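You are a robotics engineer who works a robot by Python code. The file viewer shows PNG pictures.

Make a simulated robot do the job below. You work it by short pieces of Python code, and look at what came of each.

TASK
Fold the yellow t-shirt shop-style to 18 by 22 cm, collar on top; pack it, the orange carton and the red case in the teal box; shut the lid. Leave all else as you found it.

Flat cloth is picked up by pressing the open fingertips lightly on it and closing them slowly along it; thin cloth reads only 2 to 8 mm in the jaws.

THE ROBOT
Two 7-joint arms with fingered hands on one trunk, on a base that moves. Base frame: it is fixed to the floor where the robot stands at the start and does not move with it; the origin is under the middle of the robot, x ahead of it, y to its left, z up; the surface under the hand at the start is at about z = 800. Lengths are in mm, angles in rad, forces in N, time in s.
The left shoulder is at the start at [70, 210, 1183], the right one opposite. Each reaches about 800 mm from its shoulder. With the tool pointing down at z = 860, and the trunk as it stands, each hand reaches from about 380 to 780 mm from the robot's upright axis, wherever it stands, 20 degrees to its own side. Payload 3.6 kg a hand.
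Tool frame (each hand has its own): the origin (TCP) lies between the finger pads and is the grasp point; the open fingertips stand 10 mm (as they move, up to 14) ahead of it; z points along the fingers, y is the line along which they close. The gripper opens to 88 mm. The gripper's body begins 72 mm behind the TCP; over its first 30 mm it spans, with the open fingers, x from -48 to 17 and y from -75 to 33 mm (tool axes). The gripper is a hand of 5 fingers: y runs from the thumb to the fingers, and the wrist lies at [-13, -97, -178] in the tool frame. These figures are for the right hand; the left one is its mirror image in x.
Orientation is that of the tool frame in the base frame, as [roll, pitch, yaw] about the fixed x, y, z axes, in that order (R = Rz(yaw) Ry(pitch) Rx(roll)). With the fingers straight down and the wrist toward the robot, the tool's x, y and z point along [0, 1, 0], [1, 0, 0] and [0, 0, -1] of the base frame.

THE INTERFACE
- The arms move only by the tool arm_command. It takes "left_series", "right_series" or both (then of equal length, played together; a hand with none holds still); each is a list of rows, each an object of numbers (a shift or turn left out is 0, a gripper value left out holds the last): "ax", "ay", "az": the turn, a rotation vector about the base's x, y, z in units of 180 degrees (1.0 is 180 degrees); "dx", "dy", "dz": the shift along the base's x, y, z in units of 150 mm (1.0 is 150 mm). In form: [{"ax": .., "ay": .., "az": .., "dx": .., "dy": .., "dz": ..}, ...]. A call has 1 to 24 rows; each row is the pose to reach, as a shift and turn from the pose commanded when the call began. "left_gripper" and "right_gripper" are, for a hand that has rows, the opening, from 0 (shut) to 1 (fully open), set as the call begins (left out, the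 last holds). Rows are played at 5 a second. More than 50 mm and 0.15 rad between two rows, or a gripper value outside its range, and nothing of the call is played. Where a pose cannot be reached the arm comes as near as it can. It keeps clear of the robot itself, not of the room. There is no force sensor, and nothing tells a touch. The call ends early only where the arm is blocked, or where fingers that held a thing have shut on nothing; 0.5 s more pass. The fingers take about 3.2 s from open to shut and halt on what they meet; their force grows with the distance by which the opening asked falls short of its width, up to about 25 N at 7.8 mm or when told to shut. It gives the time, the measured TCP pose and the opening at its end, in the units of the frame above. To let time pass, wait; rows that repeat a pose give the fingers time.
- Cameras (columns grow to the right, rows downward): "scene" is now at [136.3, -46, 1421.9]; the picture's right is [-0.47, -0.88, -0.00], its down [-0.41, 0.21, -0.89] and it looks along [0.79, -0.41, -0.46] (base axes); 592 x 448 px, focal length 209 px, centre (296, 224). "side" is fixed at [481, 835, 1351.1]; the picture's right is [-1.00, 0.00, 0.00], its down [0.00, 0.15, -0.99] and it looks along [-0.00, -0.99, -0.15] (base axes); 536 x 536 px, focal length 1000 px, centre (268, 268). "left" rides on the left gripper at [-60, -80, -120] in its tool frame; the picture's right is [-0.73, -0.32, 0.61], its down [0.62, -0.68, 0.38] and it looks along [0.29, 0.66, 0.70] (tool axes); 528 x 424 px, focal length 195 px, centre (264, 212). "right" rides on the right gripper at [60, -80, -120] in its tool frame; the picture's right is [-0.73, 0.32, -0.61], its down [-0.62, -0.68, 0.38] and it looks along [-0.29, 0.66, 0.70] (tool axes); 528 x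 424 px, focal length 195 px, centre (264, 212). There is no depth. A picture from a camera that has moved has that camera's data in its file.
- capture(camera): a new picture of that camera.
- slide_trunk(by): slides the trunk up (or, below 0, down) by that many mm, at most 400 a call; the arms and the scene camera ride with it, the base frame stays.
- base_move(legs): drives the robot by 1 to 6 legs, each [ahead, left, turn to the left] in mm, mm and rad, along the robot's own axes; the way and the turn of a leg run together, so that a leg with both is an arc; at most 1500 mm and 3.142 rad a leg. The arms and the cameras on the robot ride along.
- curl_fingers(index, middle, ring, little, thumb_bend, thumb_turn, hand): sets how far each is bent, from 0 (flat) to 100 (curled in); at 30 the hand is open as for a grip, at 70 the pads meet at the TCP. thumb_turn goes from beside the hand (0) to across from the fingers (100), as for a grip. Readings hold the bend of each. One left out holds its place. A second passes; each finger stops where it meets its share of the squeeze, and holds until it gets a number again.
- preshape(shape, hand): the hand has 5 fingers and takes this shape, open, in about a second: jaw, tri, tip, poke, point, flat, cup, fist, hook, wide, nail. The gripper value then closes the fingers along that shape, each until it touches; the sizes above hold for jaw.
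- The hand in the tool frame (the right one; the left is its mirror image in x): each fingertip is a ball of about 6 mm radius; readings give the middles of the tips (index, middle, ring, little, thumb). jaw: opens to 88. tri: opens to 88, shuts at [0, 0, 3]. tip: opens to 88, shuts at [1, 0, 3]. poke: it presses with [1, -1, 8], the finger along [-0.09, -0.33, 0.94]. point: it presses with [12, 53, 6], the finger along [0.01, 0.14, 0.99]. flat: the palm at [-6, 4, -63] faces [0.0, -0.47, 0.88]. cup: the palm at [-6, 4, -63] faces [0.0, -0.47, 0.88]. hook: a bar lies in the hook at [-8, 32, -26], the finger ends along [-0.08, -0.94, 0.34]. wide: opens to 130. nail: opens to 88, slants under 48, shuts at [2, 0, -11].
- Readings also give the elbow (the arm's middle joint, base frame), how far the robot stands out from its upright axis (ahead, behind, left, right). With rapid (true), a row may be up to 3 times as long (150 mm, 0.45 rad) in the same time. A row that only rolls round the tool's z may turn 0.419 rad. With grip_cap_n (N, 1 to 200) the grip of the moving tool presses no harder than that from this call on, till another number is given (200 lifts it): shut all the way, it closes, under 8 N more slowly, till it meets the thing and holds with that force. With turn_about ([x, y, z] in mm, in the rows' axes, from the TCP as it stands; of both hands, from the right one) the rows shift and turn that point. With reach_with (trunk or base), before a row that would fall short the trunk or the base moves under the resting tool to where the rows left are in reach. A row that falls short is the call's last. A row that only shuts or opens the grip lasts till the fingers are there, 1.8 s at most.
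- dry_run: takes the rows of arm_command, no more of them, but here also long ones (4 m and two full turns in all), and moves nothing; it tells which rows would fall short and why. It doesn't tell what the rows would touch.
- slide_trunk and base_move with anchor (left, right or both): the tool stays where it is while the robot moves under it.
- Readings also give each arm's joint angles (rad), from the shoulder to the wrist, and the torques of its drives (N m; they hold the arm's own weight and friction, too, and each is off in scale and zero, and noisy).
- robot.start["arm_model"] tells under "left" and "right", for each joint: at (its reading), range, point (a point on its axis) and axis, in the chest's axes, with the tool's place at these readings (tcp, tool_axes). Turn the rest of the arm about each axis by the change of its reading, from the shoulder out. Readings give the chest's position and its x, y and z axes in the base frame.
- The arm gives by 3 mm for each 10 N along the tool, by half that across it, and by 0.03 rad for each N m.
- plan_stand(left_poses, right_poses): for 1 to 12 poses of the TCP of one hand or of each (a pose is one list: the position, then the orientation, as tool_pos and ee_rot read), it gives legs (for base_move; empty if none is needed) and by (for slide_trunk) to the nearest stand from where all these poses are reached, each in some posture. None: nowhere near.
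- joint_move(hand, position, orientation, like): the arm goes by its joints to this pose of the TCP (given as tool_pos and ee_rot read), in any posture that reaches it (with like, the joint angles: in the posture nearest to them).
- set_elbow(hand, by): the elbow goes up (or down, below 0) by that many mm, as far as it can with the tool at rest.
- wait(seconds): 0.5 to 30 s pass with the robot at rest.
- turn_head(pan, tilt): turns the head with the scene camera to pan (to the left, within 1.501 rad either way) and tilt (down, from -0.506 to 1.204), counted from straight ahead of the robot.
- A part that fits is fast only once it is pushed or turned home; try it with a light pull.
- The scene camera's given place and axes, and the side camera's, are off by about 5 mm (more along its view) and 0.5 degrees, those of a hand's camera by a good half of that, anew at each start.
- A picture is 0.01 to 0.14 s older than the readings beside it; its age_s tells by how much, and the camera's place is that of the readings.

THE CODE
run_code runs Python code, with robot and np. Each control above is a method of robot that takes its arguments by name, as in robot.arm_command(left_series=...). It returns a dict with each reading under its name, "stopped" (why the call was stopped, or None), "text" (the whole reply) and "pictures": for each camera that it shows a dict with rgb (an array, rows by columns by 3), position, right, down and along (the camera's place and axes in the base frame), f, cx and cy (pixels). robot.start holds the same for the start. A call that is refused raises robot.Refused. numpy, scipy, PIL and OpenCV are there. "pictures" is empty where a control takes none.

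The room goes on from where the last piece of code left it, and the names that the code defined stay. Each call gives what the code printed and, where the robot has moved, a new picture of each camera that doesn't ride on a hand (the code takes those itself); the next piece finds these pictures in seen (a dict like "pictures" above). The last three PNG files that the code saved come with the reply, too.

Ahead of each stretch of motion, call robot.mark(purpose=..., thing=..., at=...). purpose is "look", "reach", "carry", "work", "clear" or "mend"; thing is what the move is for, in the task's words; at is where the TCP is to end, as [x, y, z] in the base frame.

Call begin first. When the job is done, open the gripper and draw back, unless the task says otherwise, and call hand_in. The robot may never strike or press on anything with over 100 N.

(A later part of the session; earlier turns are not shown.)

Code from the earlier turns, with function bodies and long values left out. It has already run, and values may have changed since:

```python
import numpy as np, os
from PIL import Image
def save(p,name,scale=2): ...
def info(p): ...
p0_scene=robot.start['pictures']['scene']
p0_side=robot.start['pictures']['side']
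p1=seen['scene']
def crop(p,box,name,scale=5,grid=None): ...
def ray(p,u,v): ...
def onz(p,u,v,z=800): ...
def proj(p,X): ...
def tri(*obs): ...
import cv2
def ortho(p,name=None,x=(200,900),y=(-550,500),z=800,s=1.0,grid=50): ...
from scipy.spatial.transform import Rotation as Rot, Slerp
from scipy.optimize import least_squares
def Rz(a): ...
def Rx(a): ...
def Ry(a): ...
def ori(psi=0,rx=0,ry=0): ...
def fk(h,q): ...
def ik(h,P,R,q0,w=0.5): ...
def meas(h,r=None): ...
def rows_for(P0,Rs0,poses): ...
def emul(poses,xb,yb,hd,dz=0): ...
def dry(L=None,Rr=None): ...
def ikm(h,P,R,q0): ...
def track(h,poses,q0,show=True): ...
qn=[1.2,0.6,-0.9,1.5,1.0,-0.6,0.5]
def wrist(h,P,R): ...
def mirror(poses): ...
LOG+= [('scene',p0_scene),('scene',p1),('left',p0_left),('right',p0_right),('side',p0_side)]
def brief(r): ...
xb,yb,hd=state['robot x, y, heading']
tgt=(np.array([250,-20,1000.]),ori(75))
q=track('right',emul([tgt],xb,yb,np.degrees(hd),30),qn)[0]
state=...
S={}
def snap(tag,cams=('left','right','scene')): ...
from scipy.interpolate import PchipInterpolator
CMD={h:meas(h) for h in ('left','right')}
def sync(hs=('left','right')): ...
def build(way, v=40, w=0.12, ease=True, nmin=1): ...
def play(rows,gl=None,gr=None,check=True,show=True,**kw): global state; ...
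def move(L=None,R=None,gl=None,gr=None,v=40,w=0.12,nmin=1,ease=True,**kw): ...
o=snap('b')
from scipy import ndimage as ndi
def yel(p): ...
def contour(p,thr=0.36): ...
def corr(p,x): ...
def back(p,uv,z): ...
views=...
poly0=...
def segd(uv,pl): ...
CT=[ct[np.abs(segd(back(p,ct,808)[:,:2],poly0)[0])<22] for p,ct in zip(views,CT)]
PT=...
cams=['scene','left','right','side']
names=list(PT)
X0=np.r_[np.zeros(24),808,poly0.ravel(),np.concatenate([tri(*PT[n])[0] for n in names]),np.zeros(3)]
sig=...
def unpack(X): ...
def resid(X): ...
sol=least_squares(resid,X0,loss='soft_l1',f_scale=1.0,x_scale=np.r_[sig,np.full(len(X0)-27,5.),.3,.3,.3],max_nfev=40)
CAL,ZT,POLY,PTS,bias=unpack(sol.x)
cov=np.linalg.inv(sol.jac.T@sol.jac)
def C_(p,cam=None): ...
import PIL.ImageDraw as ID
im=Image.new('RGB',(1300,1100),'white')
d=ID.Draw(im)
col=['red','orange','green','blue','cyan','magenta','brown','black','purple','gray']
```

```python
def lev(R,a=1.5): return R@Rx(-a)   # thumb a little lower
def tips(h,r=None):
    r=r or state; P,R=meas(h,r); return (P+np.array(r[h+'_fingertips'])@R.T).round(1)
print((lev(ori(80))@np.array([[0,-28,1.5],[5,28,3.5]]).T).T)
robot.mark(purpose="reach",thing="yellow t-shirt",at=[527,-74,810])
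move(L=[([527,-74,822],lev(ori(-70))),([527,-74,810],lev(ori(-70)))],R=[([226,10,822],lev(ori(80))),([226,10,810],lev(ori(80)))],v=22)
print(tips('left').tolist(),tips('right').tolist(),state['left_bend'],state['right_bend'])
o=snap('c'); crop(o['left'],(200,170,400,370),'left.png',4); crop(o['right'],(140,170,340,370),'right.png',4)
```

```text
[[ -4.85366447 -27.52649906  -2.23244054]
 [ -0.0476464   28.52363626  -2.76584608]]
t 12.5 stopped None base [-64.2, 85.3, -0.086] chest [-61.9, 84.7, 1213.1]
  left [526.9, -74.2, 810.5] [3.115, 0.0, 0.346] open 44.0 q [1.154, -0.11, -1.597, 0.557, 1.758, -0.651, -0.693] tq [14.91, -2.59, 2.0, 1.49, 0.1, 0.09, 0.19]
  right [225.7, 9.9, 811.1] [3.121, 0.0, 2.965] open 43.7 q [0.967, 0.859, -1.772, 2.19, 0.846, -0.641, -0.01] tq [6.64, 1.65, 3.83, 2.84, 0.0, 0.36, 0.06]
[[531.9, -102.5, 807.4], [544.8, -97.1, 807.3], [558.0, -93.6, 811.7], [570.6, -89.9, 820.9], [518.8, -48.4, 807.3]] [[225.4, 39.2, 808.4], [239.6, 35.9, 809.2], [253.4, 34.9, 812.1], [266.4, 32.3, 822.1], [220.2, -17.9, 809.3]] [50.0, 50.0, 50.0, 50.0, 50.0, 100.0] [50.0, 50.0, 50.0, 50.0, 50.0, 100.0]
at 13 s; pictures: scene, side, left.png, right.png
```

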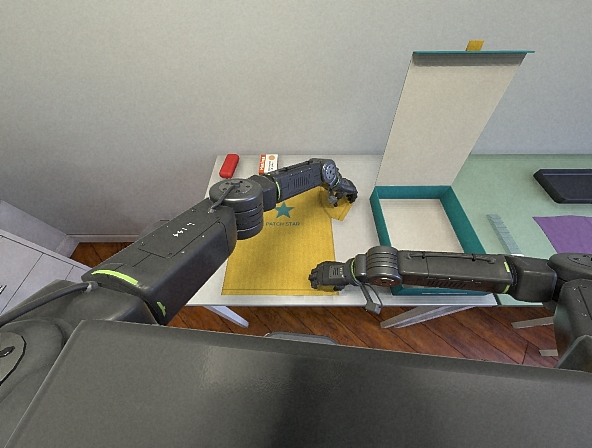

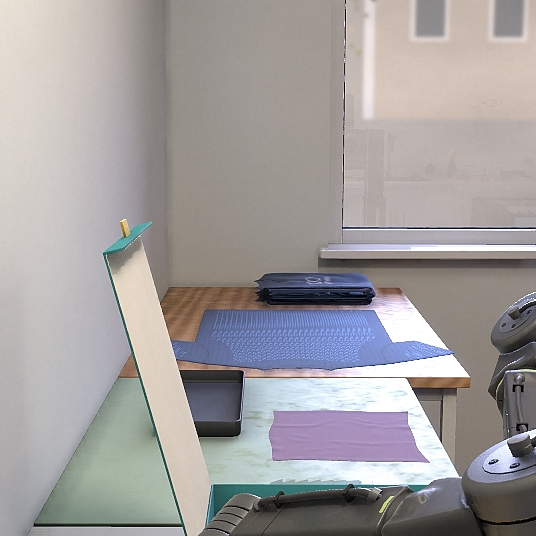

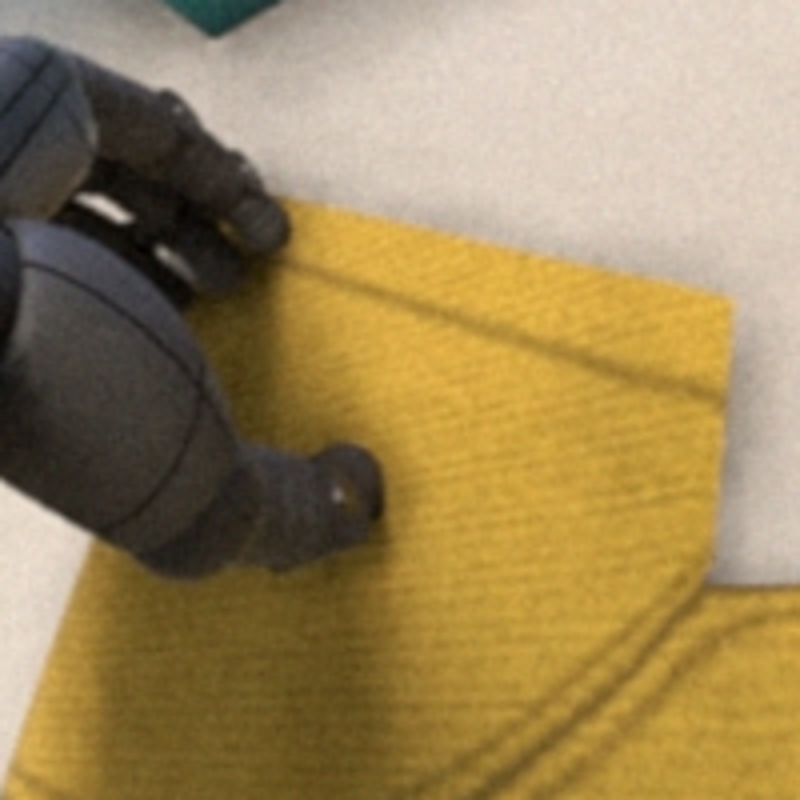

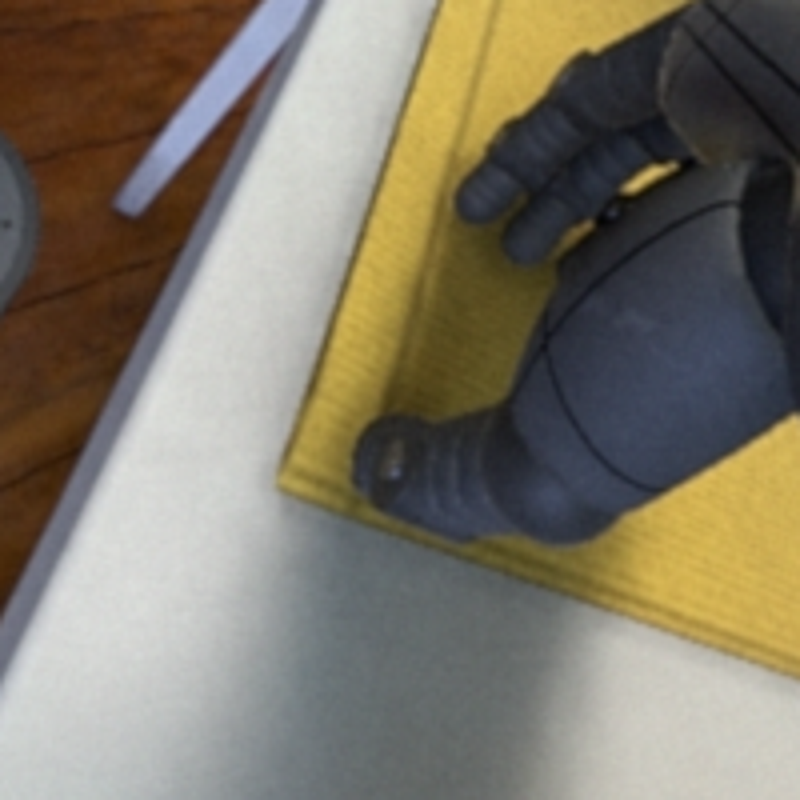

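```python
def hold(hs,n): return {h:[CMD[h]]*n for h in hs}
def shift(h,dx=0,dy=0,dz=0): return (CMD[h][0]+[dx,dy,dz],CMD[h][1])
BOTH=('left','right')
robot.mark(purpose="reach",thing="yellow t-shirt",at=[527,-74,808])
play({'left':[shift('left',dz=-1.5)]*9,'right':[shift('right',dz=-2)]*9},gl=0,gr=0)
print(tips('left').tolist(),tips('right').tolist(),state['left_bend'],state['right_bend'])
o=snap('d'); crop(o['left'],(200,170,400,370),'left.png',4); crop(o['right'],(140,170,340,370),'right.png',4)
```

```text
t 15.1 stopped None base [-64.2, 85.3, -0.086] chest [-63.6, 85.2, 1213.0]
  left [527.0, -73.3, 811.3] [3.117, -0.002, 0.347] open 0.0 q [1.154, -0.117, -1.592, 0.539, 1.761, -0.656, -0.703] tq [12.95, -1.4, 1.17, 0.88, -0.08, 0.19, 0.16]
  right [225.6, 10.4, 811.7] [3.121, 0.002, 2.965] open 0.0 q [0.969, 0.857, -1.772, 2.189, 0.852, -0.642, -0.012] tq [6.08, 3.02, 2.11, 1.26, -0.07, -0.36, -0.05]
[[522.1, -75.1, 808.5], [535.6, -70.9, 806.9], [548.2, -64.2, 810.7], [561.0, -60.4, 821.3], [523.9, -62.5, 806.3]] [[220.3, 11.9, 808.7], [236.2, 10.6, 807.6], [247.8, 3.8, 811.9], [261.8, 3.9, 821.3], [223.9, -1.0, 807.5]] [71.0, 71.0, 72.0, 72.0, 70.0, 100.0] [70.0, 71.0, 72.0, 72.0, 70.0, 100.0]
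at 16 s; pictures: scene, side, left.png, right.png
```

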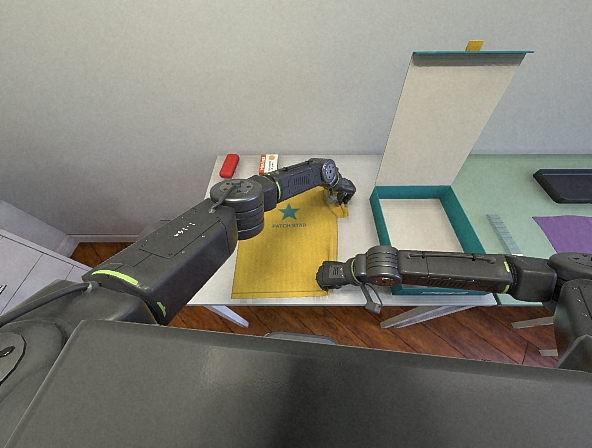

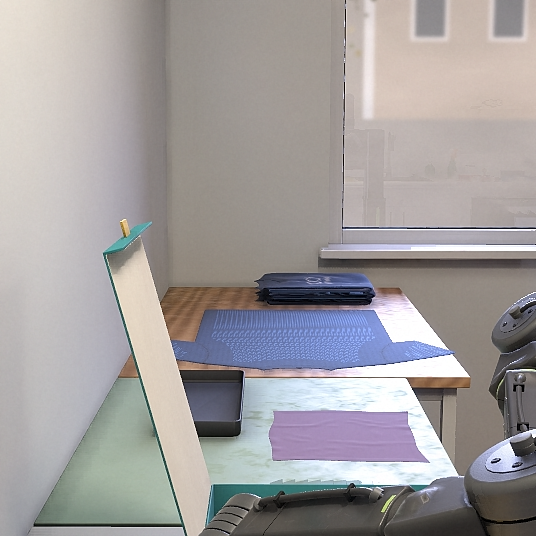

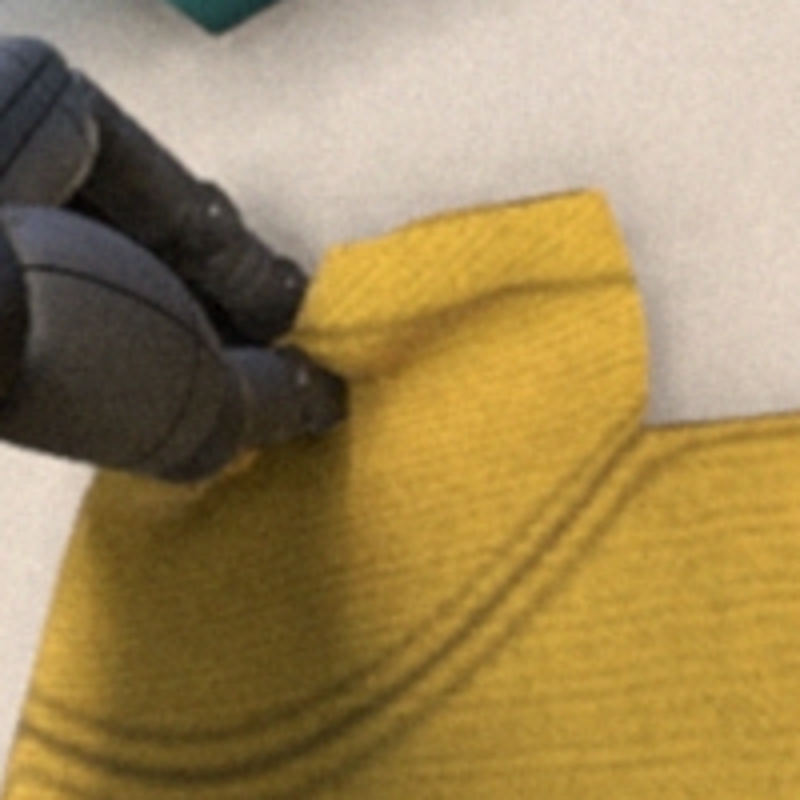

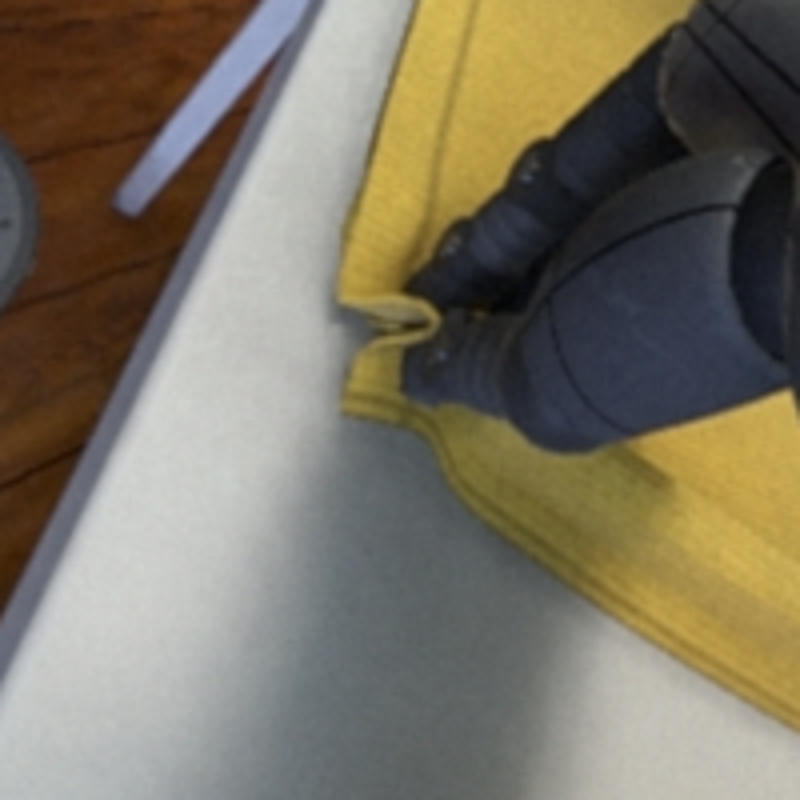

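```python
robot.mark(purpose="work",thing="yellow t-shirt",at=[525,-100,1010])
move(L=[([526,-76,850],ori(-70)),([525,-88,930],ori(-72,-5)),([525,-100,1010],ori(-75,-12))],
     R=[([227,2,826],ori(80)),([228,-35,866],ori(84)),([228,-72,932],ori(88,3))],v=30)
o=snap('e'); save(o['left'],'left.png'); save(o['right'],'right.png'); crop(o['scene'],(150,100,450,330),'scene.png',4)
```

```text
t 18.9 stopped None base [-64.2, 85.3, -0.086] chest [-61.2, 84.5, 1212.9]
  left [525.0, -99.8, 1010.3] [2.942, 0.056, 0.259] open 0.0 q [1.445, 0.096, -1.504, 1.014, 1.819, -0.771, -0.45] tq [18.33, -0.95, 6.07, 0.97, 0.29, 0.42, 0.2]
  right [228.2, -72.1, 932.5] [3.093, -0.002, 3.107] open 0.0 q [1.306, 1.232, -1.719, 2.393, 1.599, -0.757, -0.618] tq [7.14, 1.41, 4.81, 1.78, 0.32, 0.29, 0.03]
at 20 s; pictures: scene, side, left.png, right.png, scene.png
```

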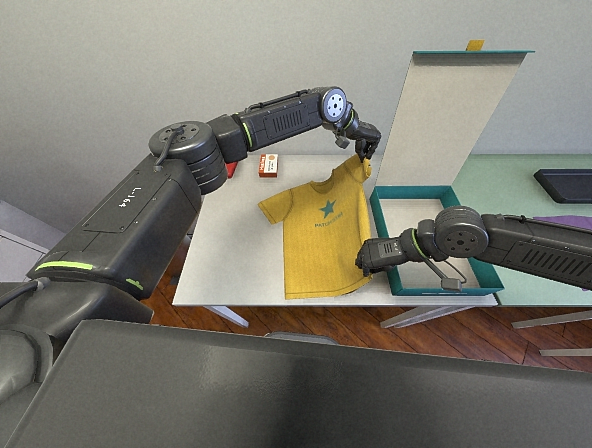

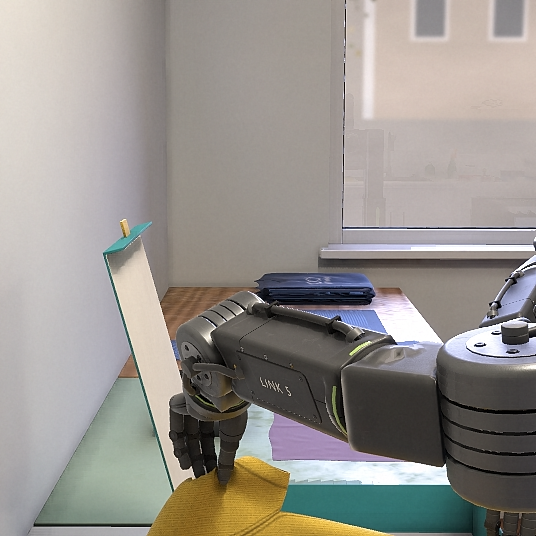

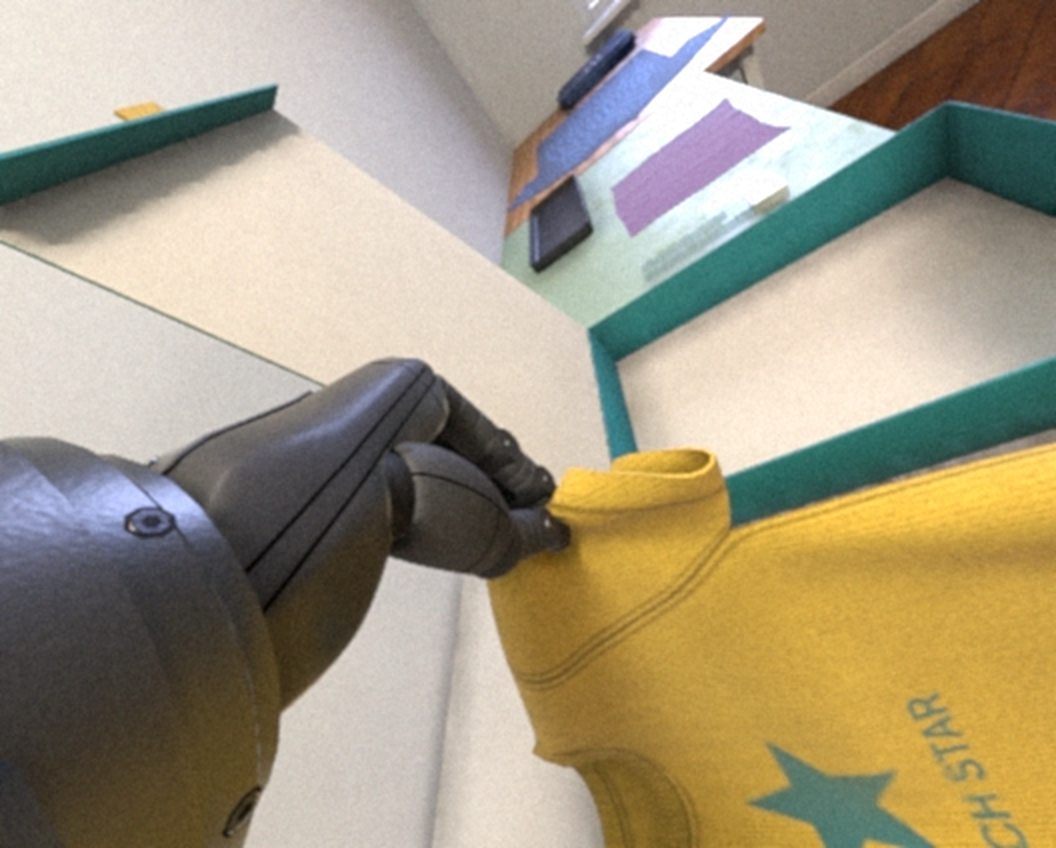

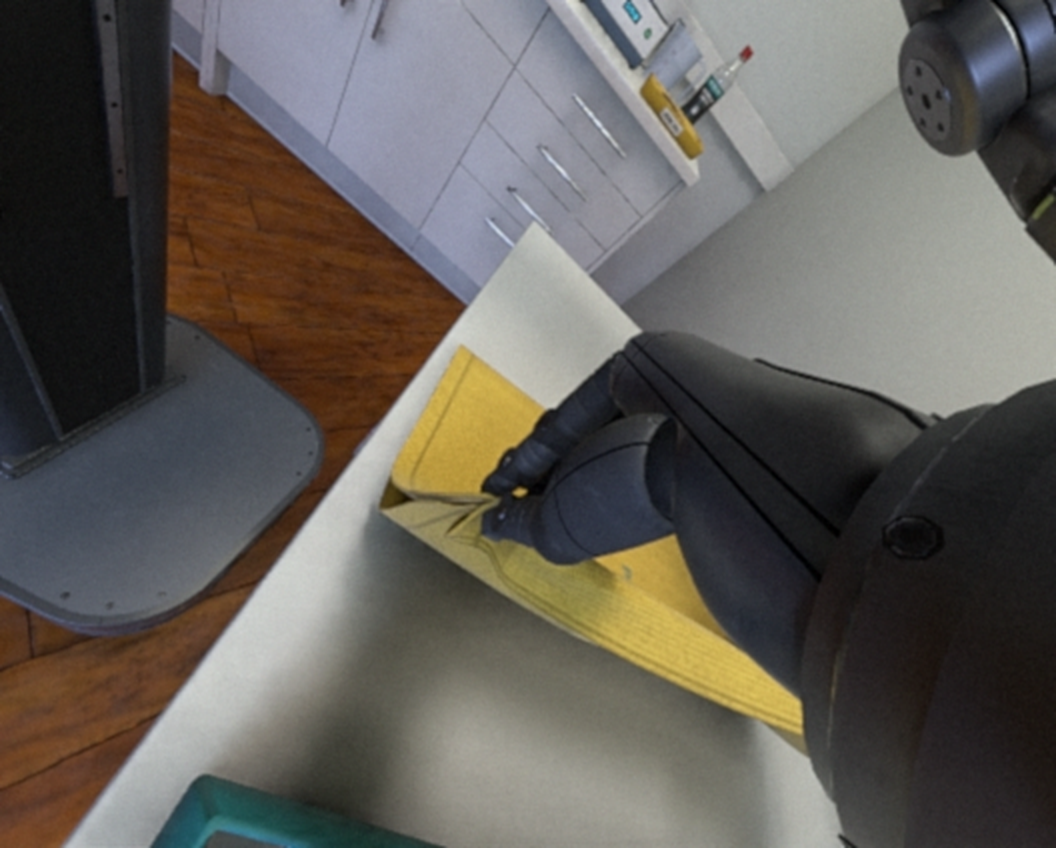

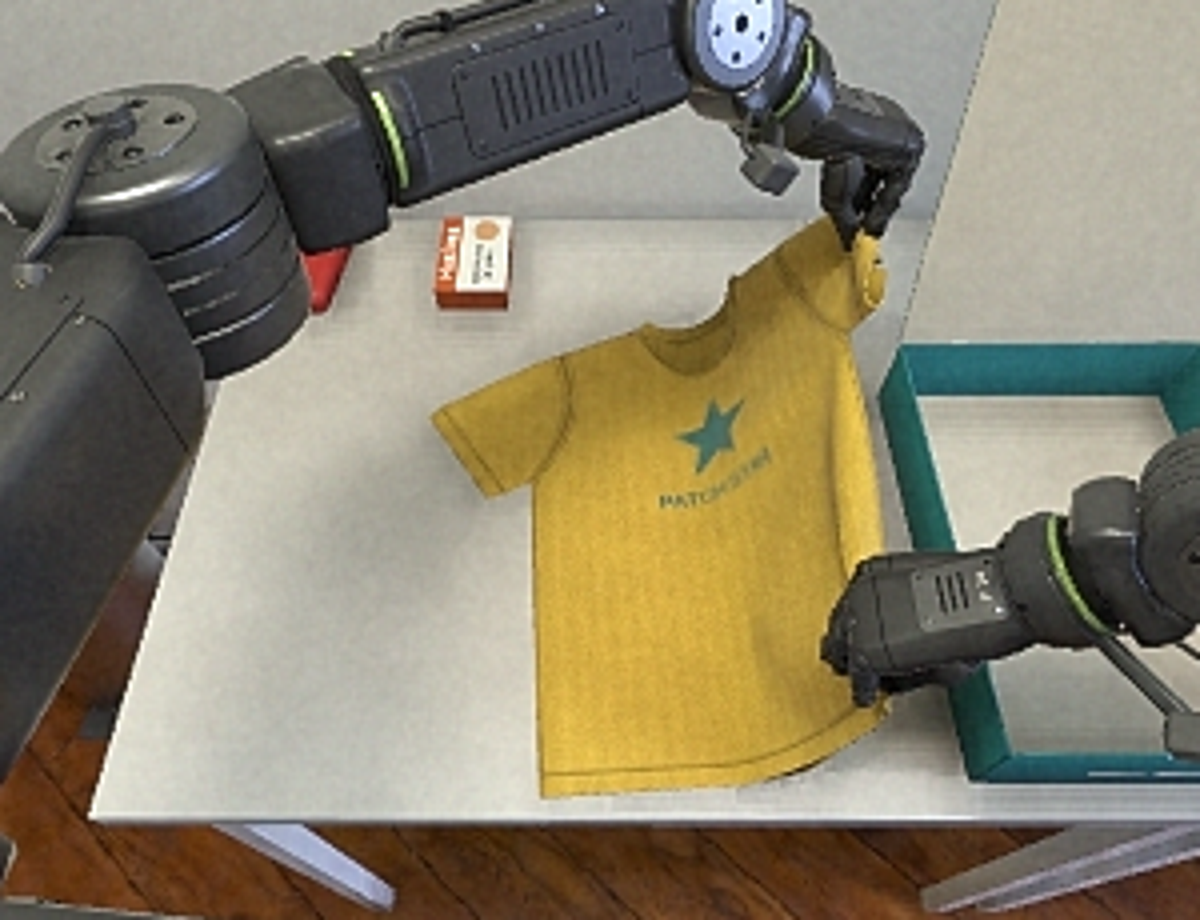

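```python
L=[([526,-106,1140],ori(-76,-22)),([527,-108,1275],ori(-76,-30))]
R=[([231,-100,1058],ori(95,3)),([231,-108,1192],ori(95,12))]
rows=build({'left':L,'right':R},v=35)
print(robot.dry_run(**{h+'_series':rows_for(*CMD[h],rows[h]) for h in rows})['text'])
robot.mark(purpose="work",thing="yellow t-shirt",at=[527,-108,1275])
play(rows)
o=snap('f'); save(o['left'],'left.png'); save(o['right'],'right.png'); crop(o['scene'],(200,0,500,330),'scene.png',3)
```

```text
every row is in reach
left fingertips at the last pose, as now bent (base frame): [[521.0, -109.0, 1274.0], [536.0, -108.0, 1272.0], [548.0, -102.0, 1272.0], [560.0, -94.0, 1280.0], [525.0, -101.0, 1269.0]]
right fingertips at the last pose, as now bent (base frame): [[225.0, -107.0, 1189.0], [242.0, -105.0, 1189.0], [254.0, -108.0, 1192.0], [267.0, -107.0, 1203.0], [233.0, -116.0, 1187.0]]
t 22.7 stopped None base [-64.2, 85.3, -0.086] chest [-61.5, 84.6, 1213.2]
  left [525.6, -106.6, 1275.7] [2.629, 0.125, 0.215] open 0.0 q [1.728, 0.096, -1.201, 0.923, 2.025, -0.937, -0.431] tq [18.53, 1.36, 5.24, 1.14, 0.39, 0.56, 0.23]
  right [230.7, -108.4, 1192.2] [2.934, 0.015, -3.059] open 0.0 q [1.806, 1.34, -1.321, 2.241, 2.498, -1.265, -0.773] tq [6.02, -1.39, 5.01, -1.79, 0.42, 0.39, -0.01]
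at 24 s; pictures: scene, side, left.png, right.png, scene.png
```

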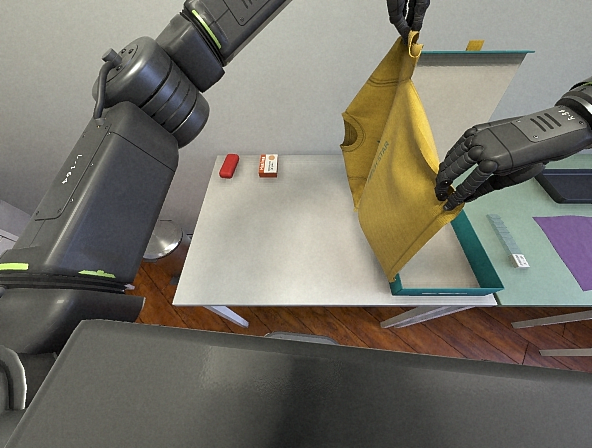

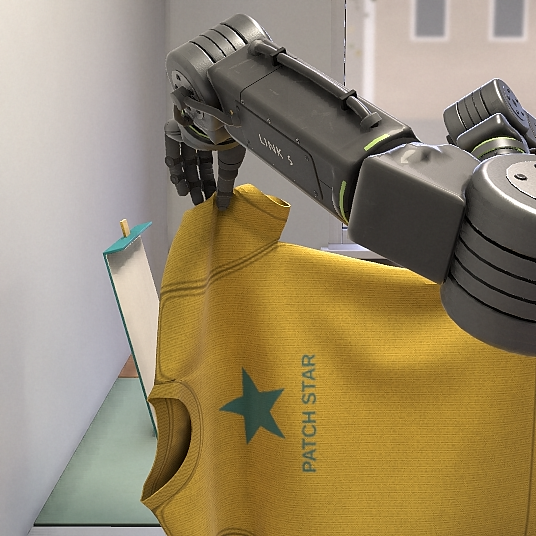

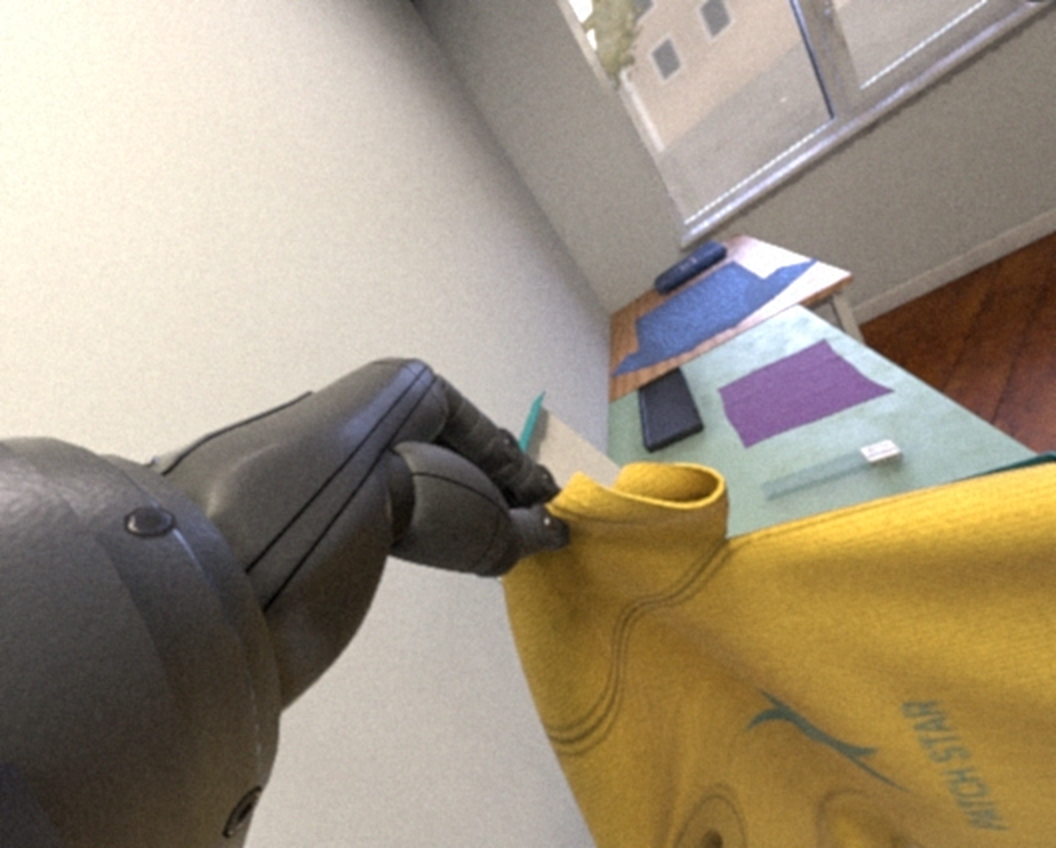

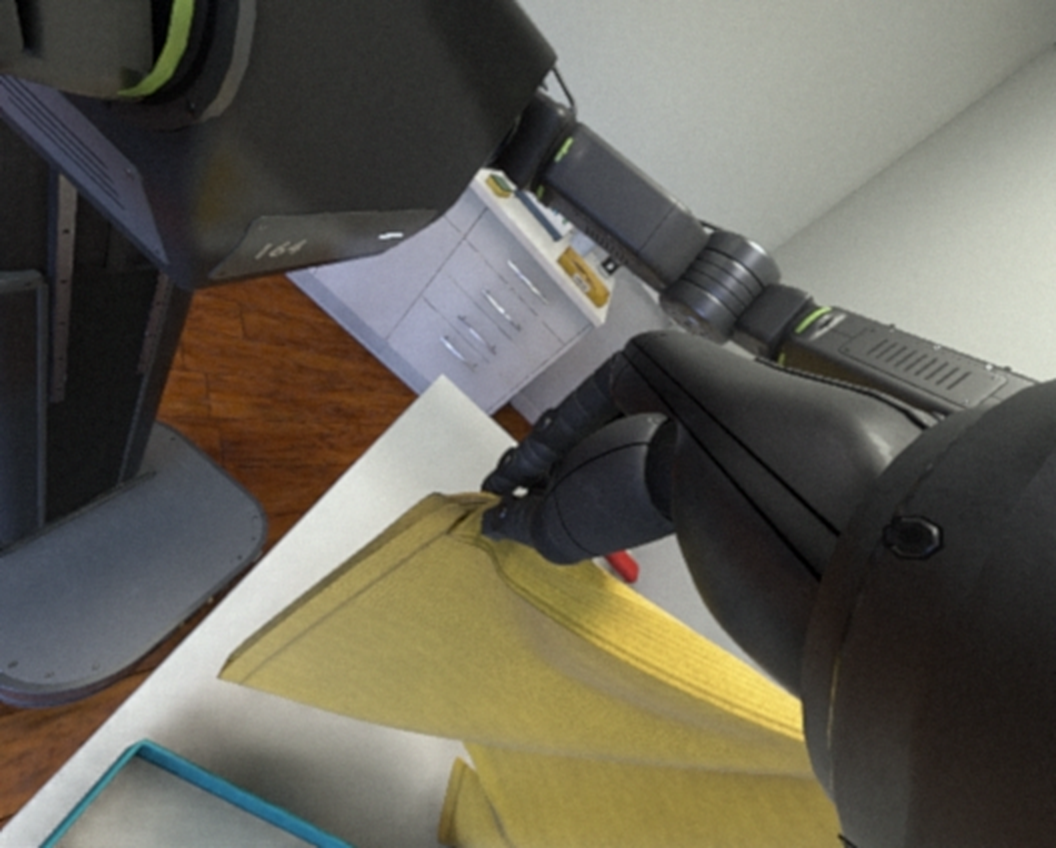

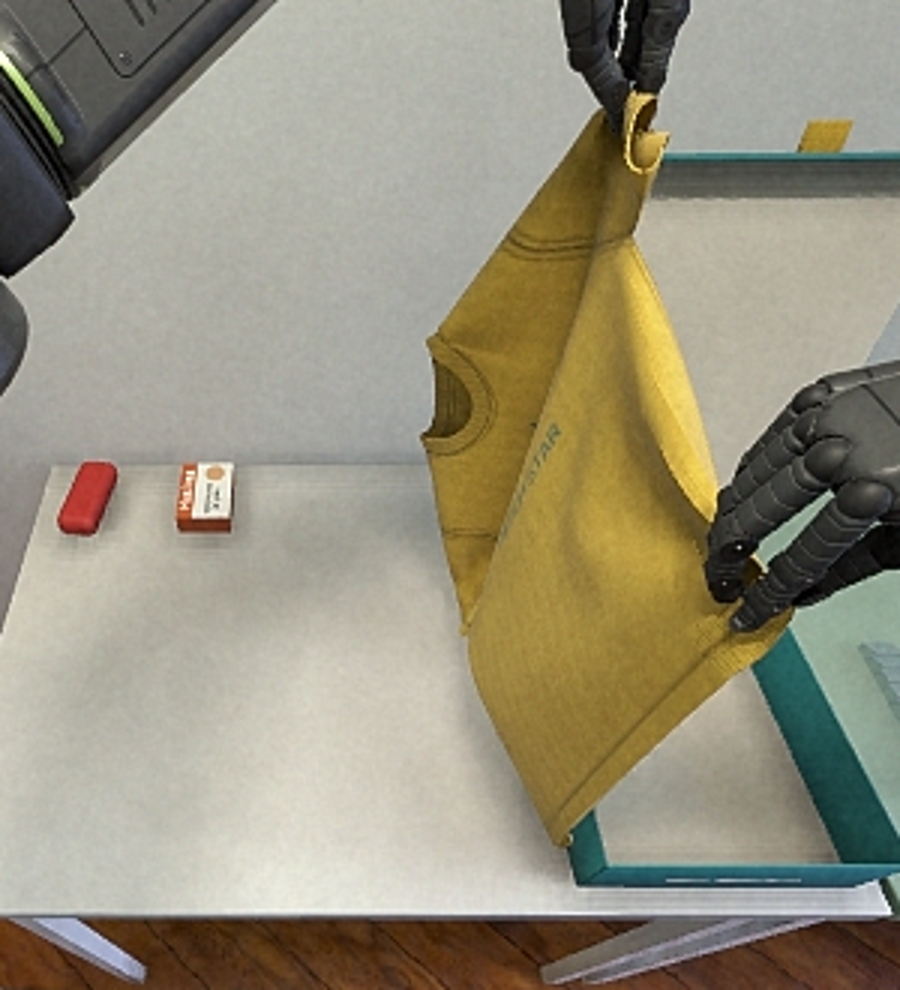

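```python
sd=dict(seen['side']); sd['cam']='side'; sd=C_(sd); sc=C_(S['f']['scene']); rc=C_(S['f']['right']); lc=C_(S['f']['left'])
print('collar up',tri((sd,148.5,400),(sc,200+428/3,340/3)))
print('collar low',tri((sd,141,499),(sc,200+420/3,437/3)))
print('armpit up',tri((sd,279,243),(sc,200+632/3,237/3),(lc,364,269)))
print('hem low',tri((rc,110,338),(sc,200+565/3,845/3)))
for z in (800,820,840): print('tip',onz(sc,355,210.7,z).round(),'sleeve low corner',onz(rc,228.5,378.5,z+55).round(),'armpit',onz(rc,232,371.5,z+95).round())
```

```text
collar up (array([ 585.5,  -26.1, 1101.5]), [0.8, 0.8])
collar low (array([ 593.6,  -38.2, 1002.3]), [2.7, 2.7])
armpit up (array([ 471. , -110.1, 1229.6]), [1.0, 0.7, 1.3])
hem low (array([ 215.4, -135.4,  892.2]), [0.1, 0.1])
tip [ 498. -115.  800.] sleeve low corner [452. -90. 855.] armpit [430. -89. 895.]
tip [ 483. -108.  820.] sleeve low corner [440. -96. 875.] armpit [417. -96. 915.]
tip [ 469. -102.  840.] sleeve low corner [ 427. -101.  895.] armpit [ 405. -102.  935.]
at 24 s; pictures: none, as the robot has not moved
```

```python
L=[([525,-98,1298],ori(-76,-30)),([521,-20,1252],ori(-77,-28)),([519,90,1150],ori(-78,-22)),([519,195,1040],ori(-80,-16)),([519,275,950],ori(-80,-10))]
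R=[([229,-100,1215],ori(95,12)),([225,-32,1169],ori(93,10)),([223,65,1070],ori(90,6)),([223,168,962],ori(88,2)),([223,250,870],ori(86,0))]
rows=build({'left':L,'right':R},v=32); print(len(rows['left']))
t=robot.dry_run(**{h+'_series':rows_for(*CMD[h],rows[h]) for h in rows})['text']; print(t)
if 'every row' in t:
    robot.mark(purpose="work",thing="yellow t-shirt",at=[519,275,950])
    play(rows)
    o=snap('g'); save(o['left'],'left.png'); save(o['right'],'right.png'); ortho(C_(o['scene']),'o.png',x=(150,800),y=(-250,450),z=802,s=1.5)
```

```text
18
every row is in reach
left fingertips at the last pose, as now bent (base frame): [[513.0, 275.0, 948.0], [528.0, 275.0, 947.0], [540.0, 281.0, 949.0], [553.0, 284.0, 960.0], [517.0, 284.0, 947.0]]
right fingertips at the last pose, as now bent (base frame): [[217.0, 251.0, 867.0], [234.0, 250.0, 866.0], [246.0, 246.0, 870.0], [259.0, 247.0, 880.0], [223.0, 241.0, 867.0]]
t 31.1 stopped None base [-64.2, 85.3, -0.086] chest [-61.0, 87.7, 1212.2]
  left [517.6, 276.0, 951.1] [2.967, 0.034, 0.174] open 0.0 q [1.155, 0.925, -1.237, 1.311, 2.086, -1.105, -1.154] tq [14.93, 3.69, 6.42, 1.86, 0.5, 0.19, 0.21]
  right [223.5, 249.6, 870.5] [3.14, 0.002, 3.068] open 0.0 q [1.312, -0.005, -1.902, 1.868, 0.888, -0.757, 0.541] tq [9.58, -1.86, 5.97, 2.25, -0.16, 0.4, 0.06]
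at 31 s; pictures: scene, side, left.png, right.png, o.png
```

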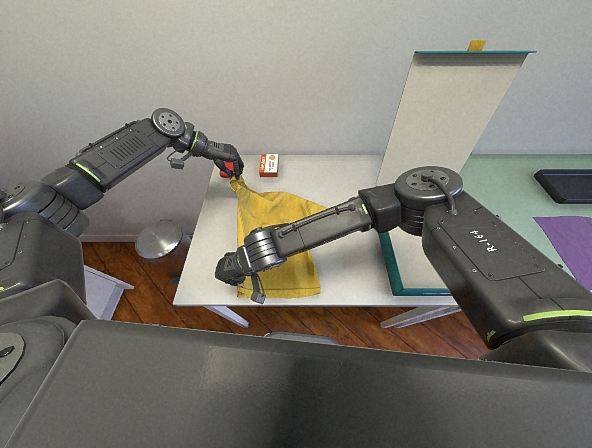

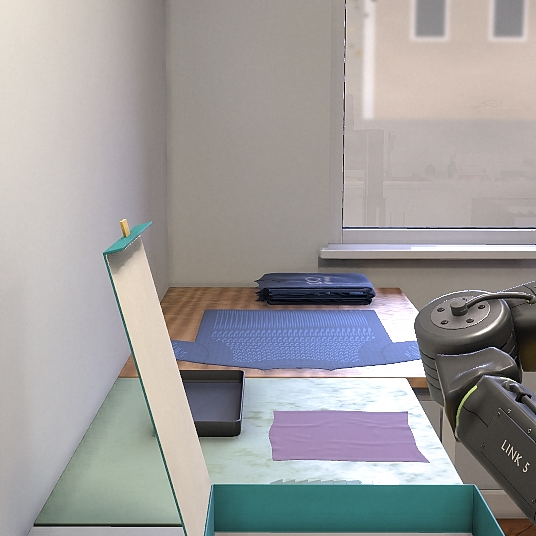

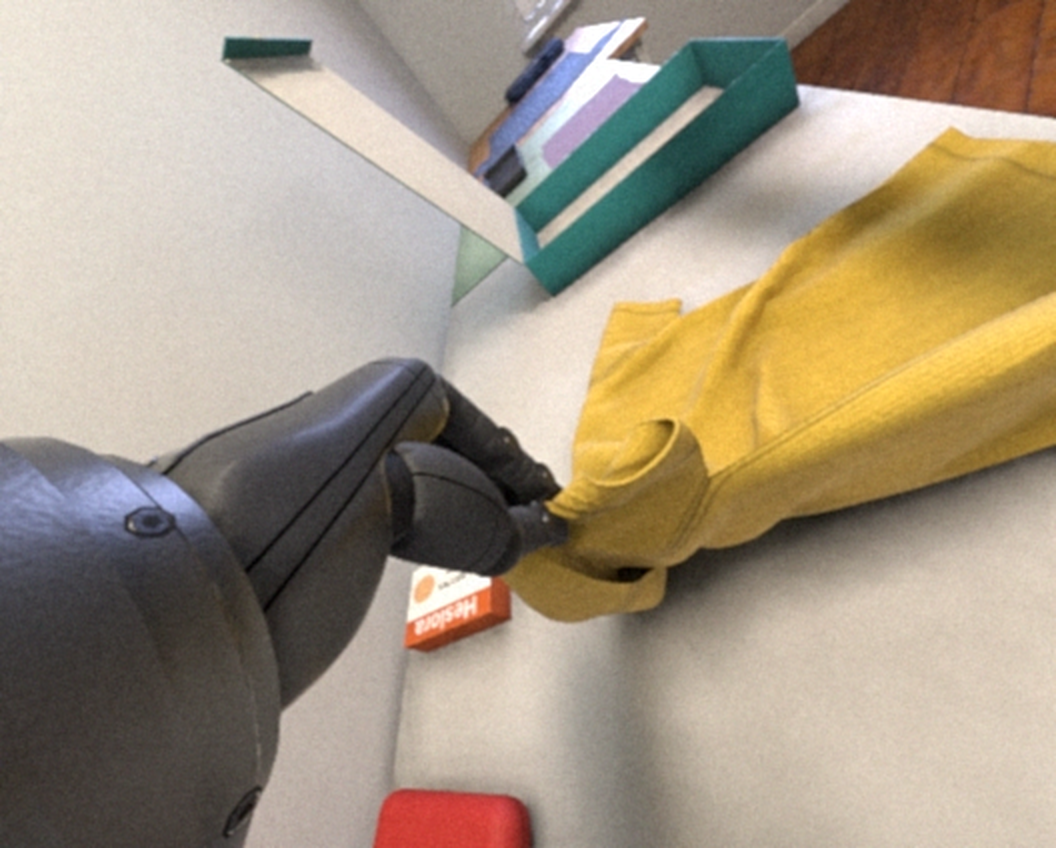

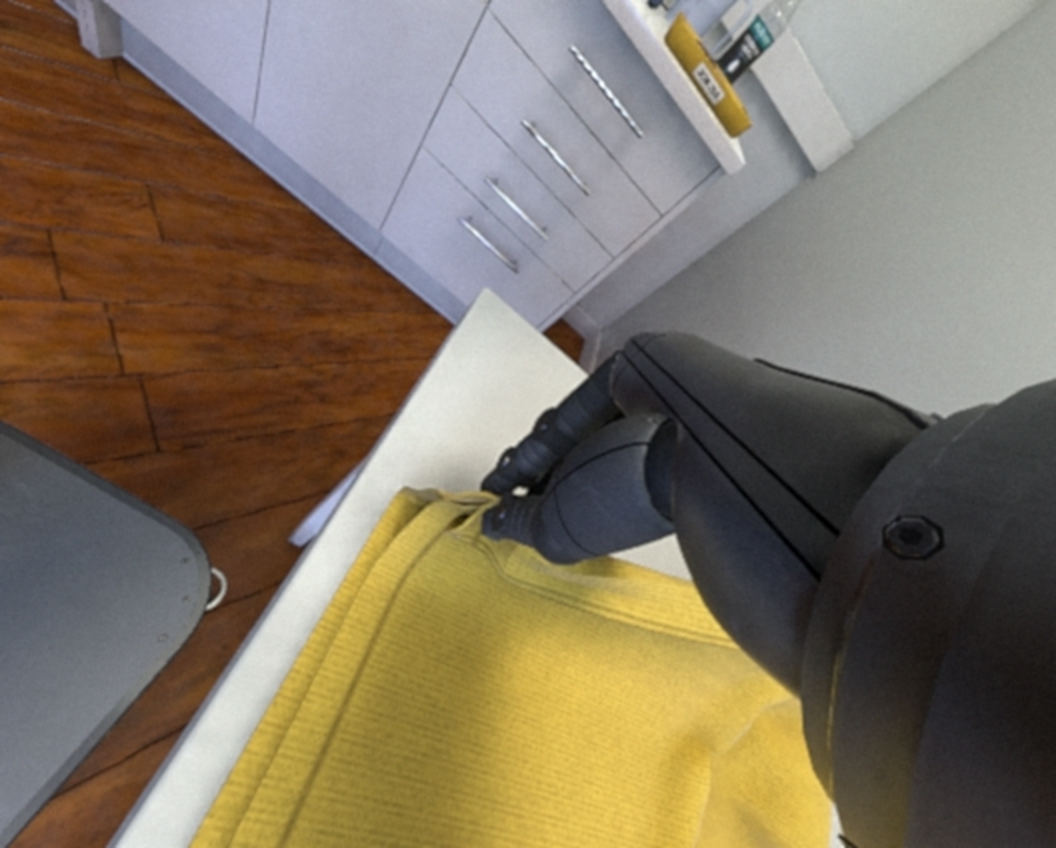

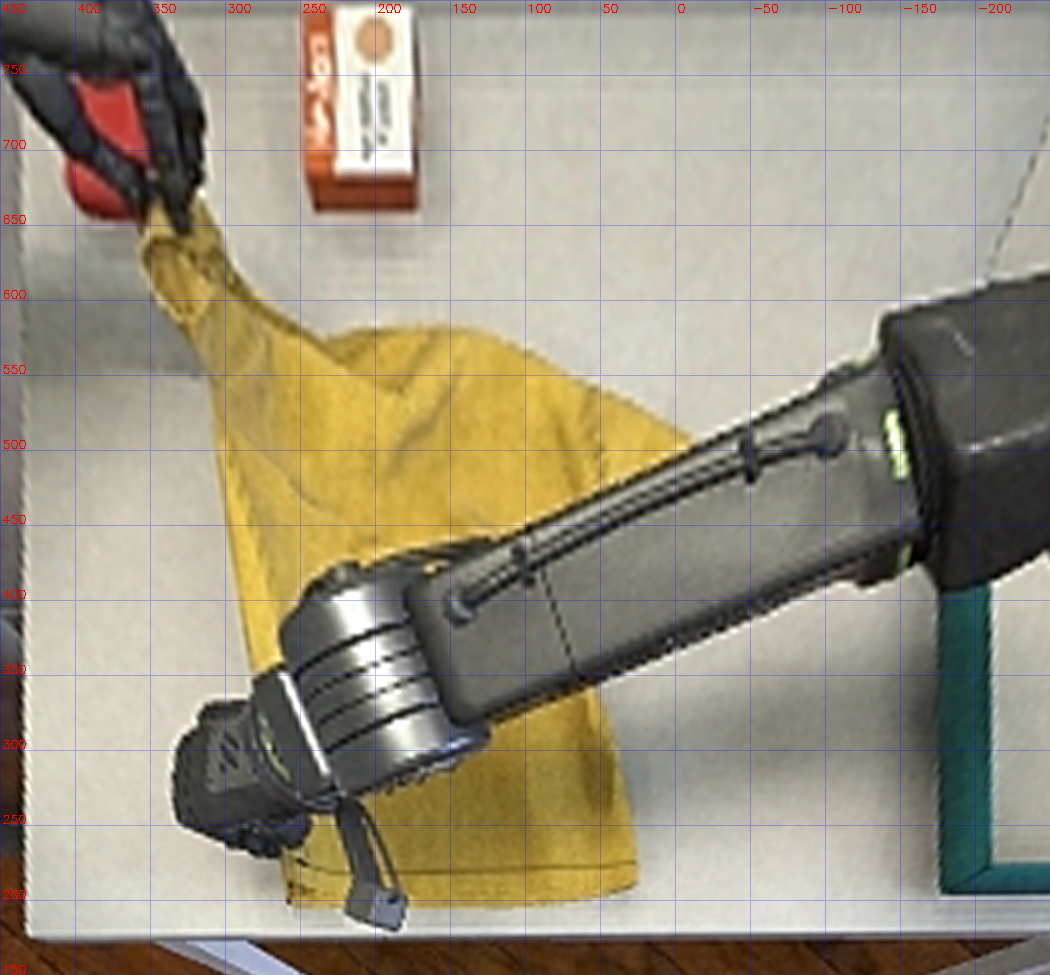

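```python
ortho(C_(S['g']['left']),'o.png',x=(150,750),y=(-200,400),z=805,s=1.7)
crop(S['g']['left'],(230,120,450,340),'a.png',5)
crop(S['g']['scene'],(200,150,360,310),'b.png',6)
```

```text
at 31 s; pictures: o.png, a.png, b.png
```

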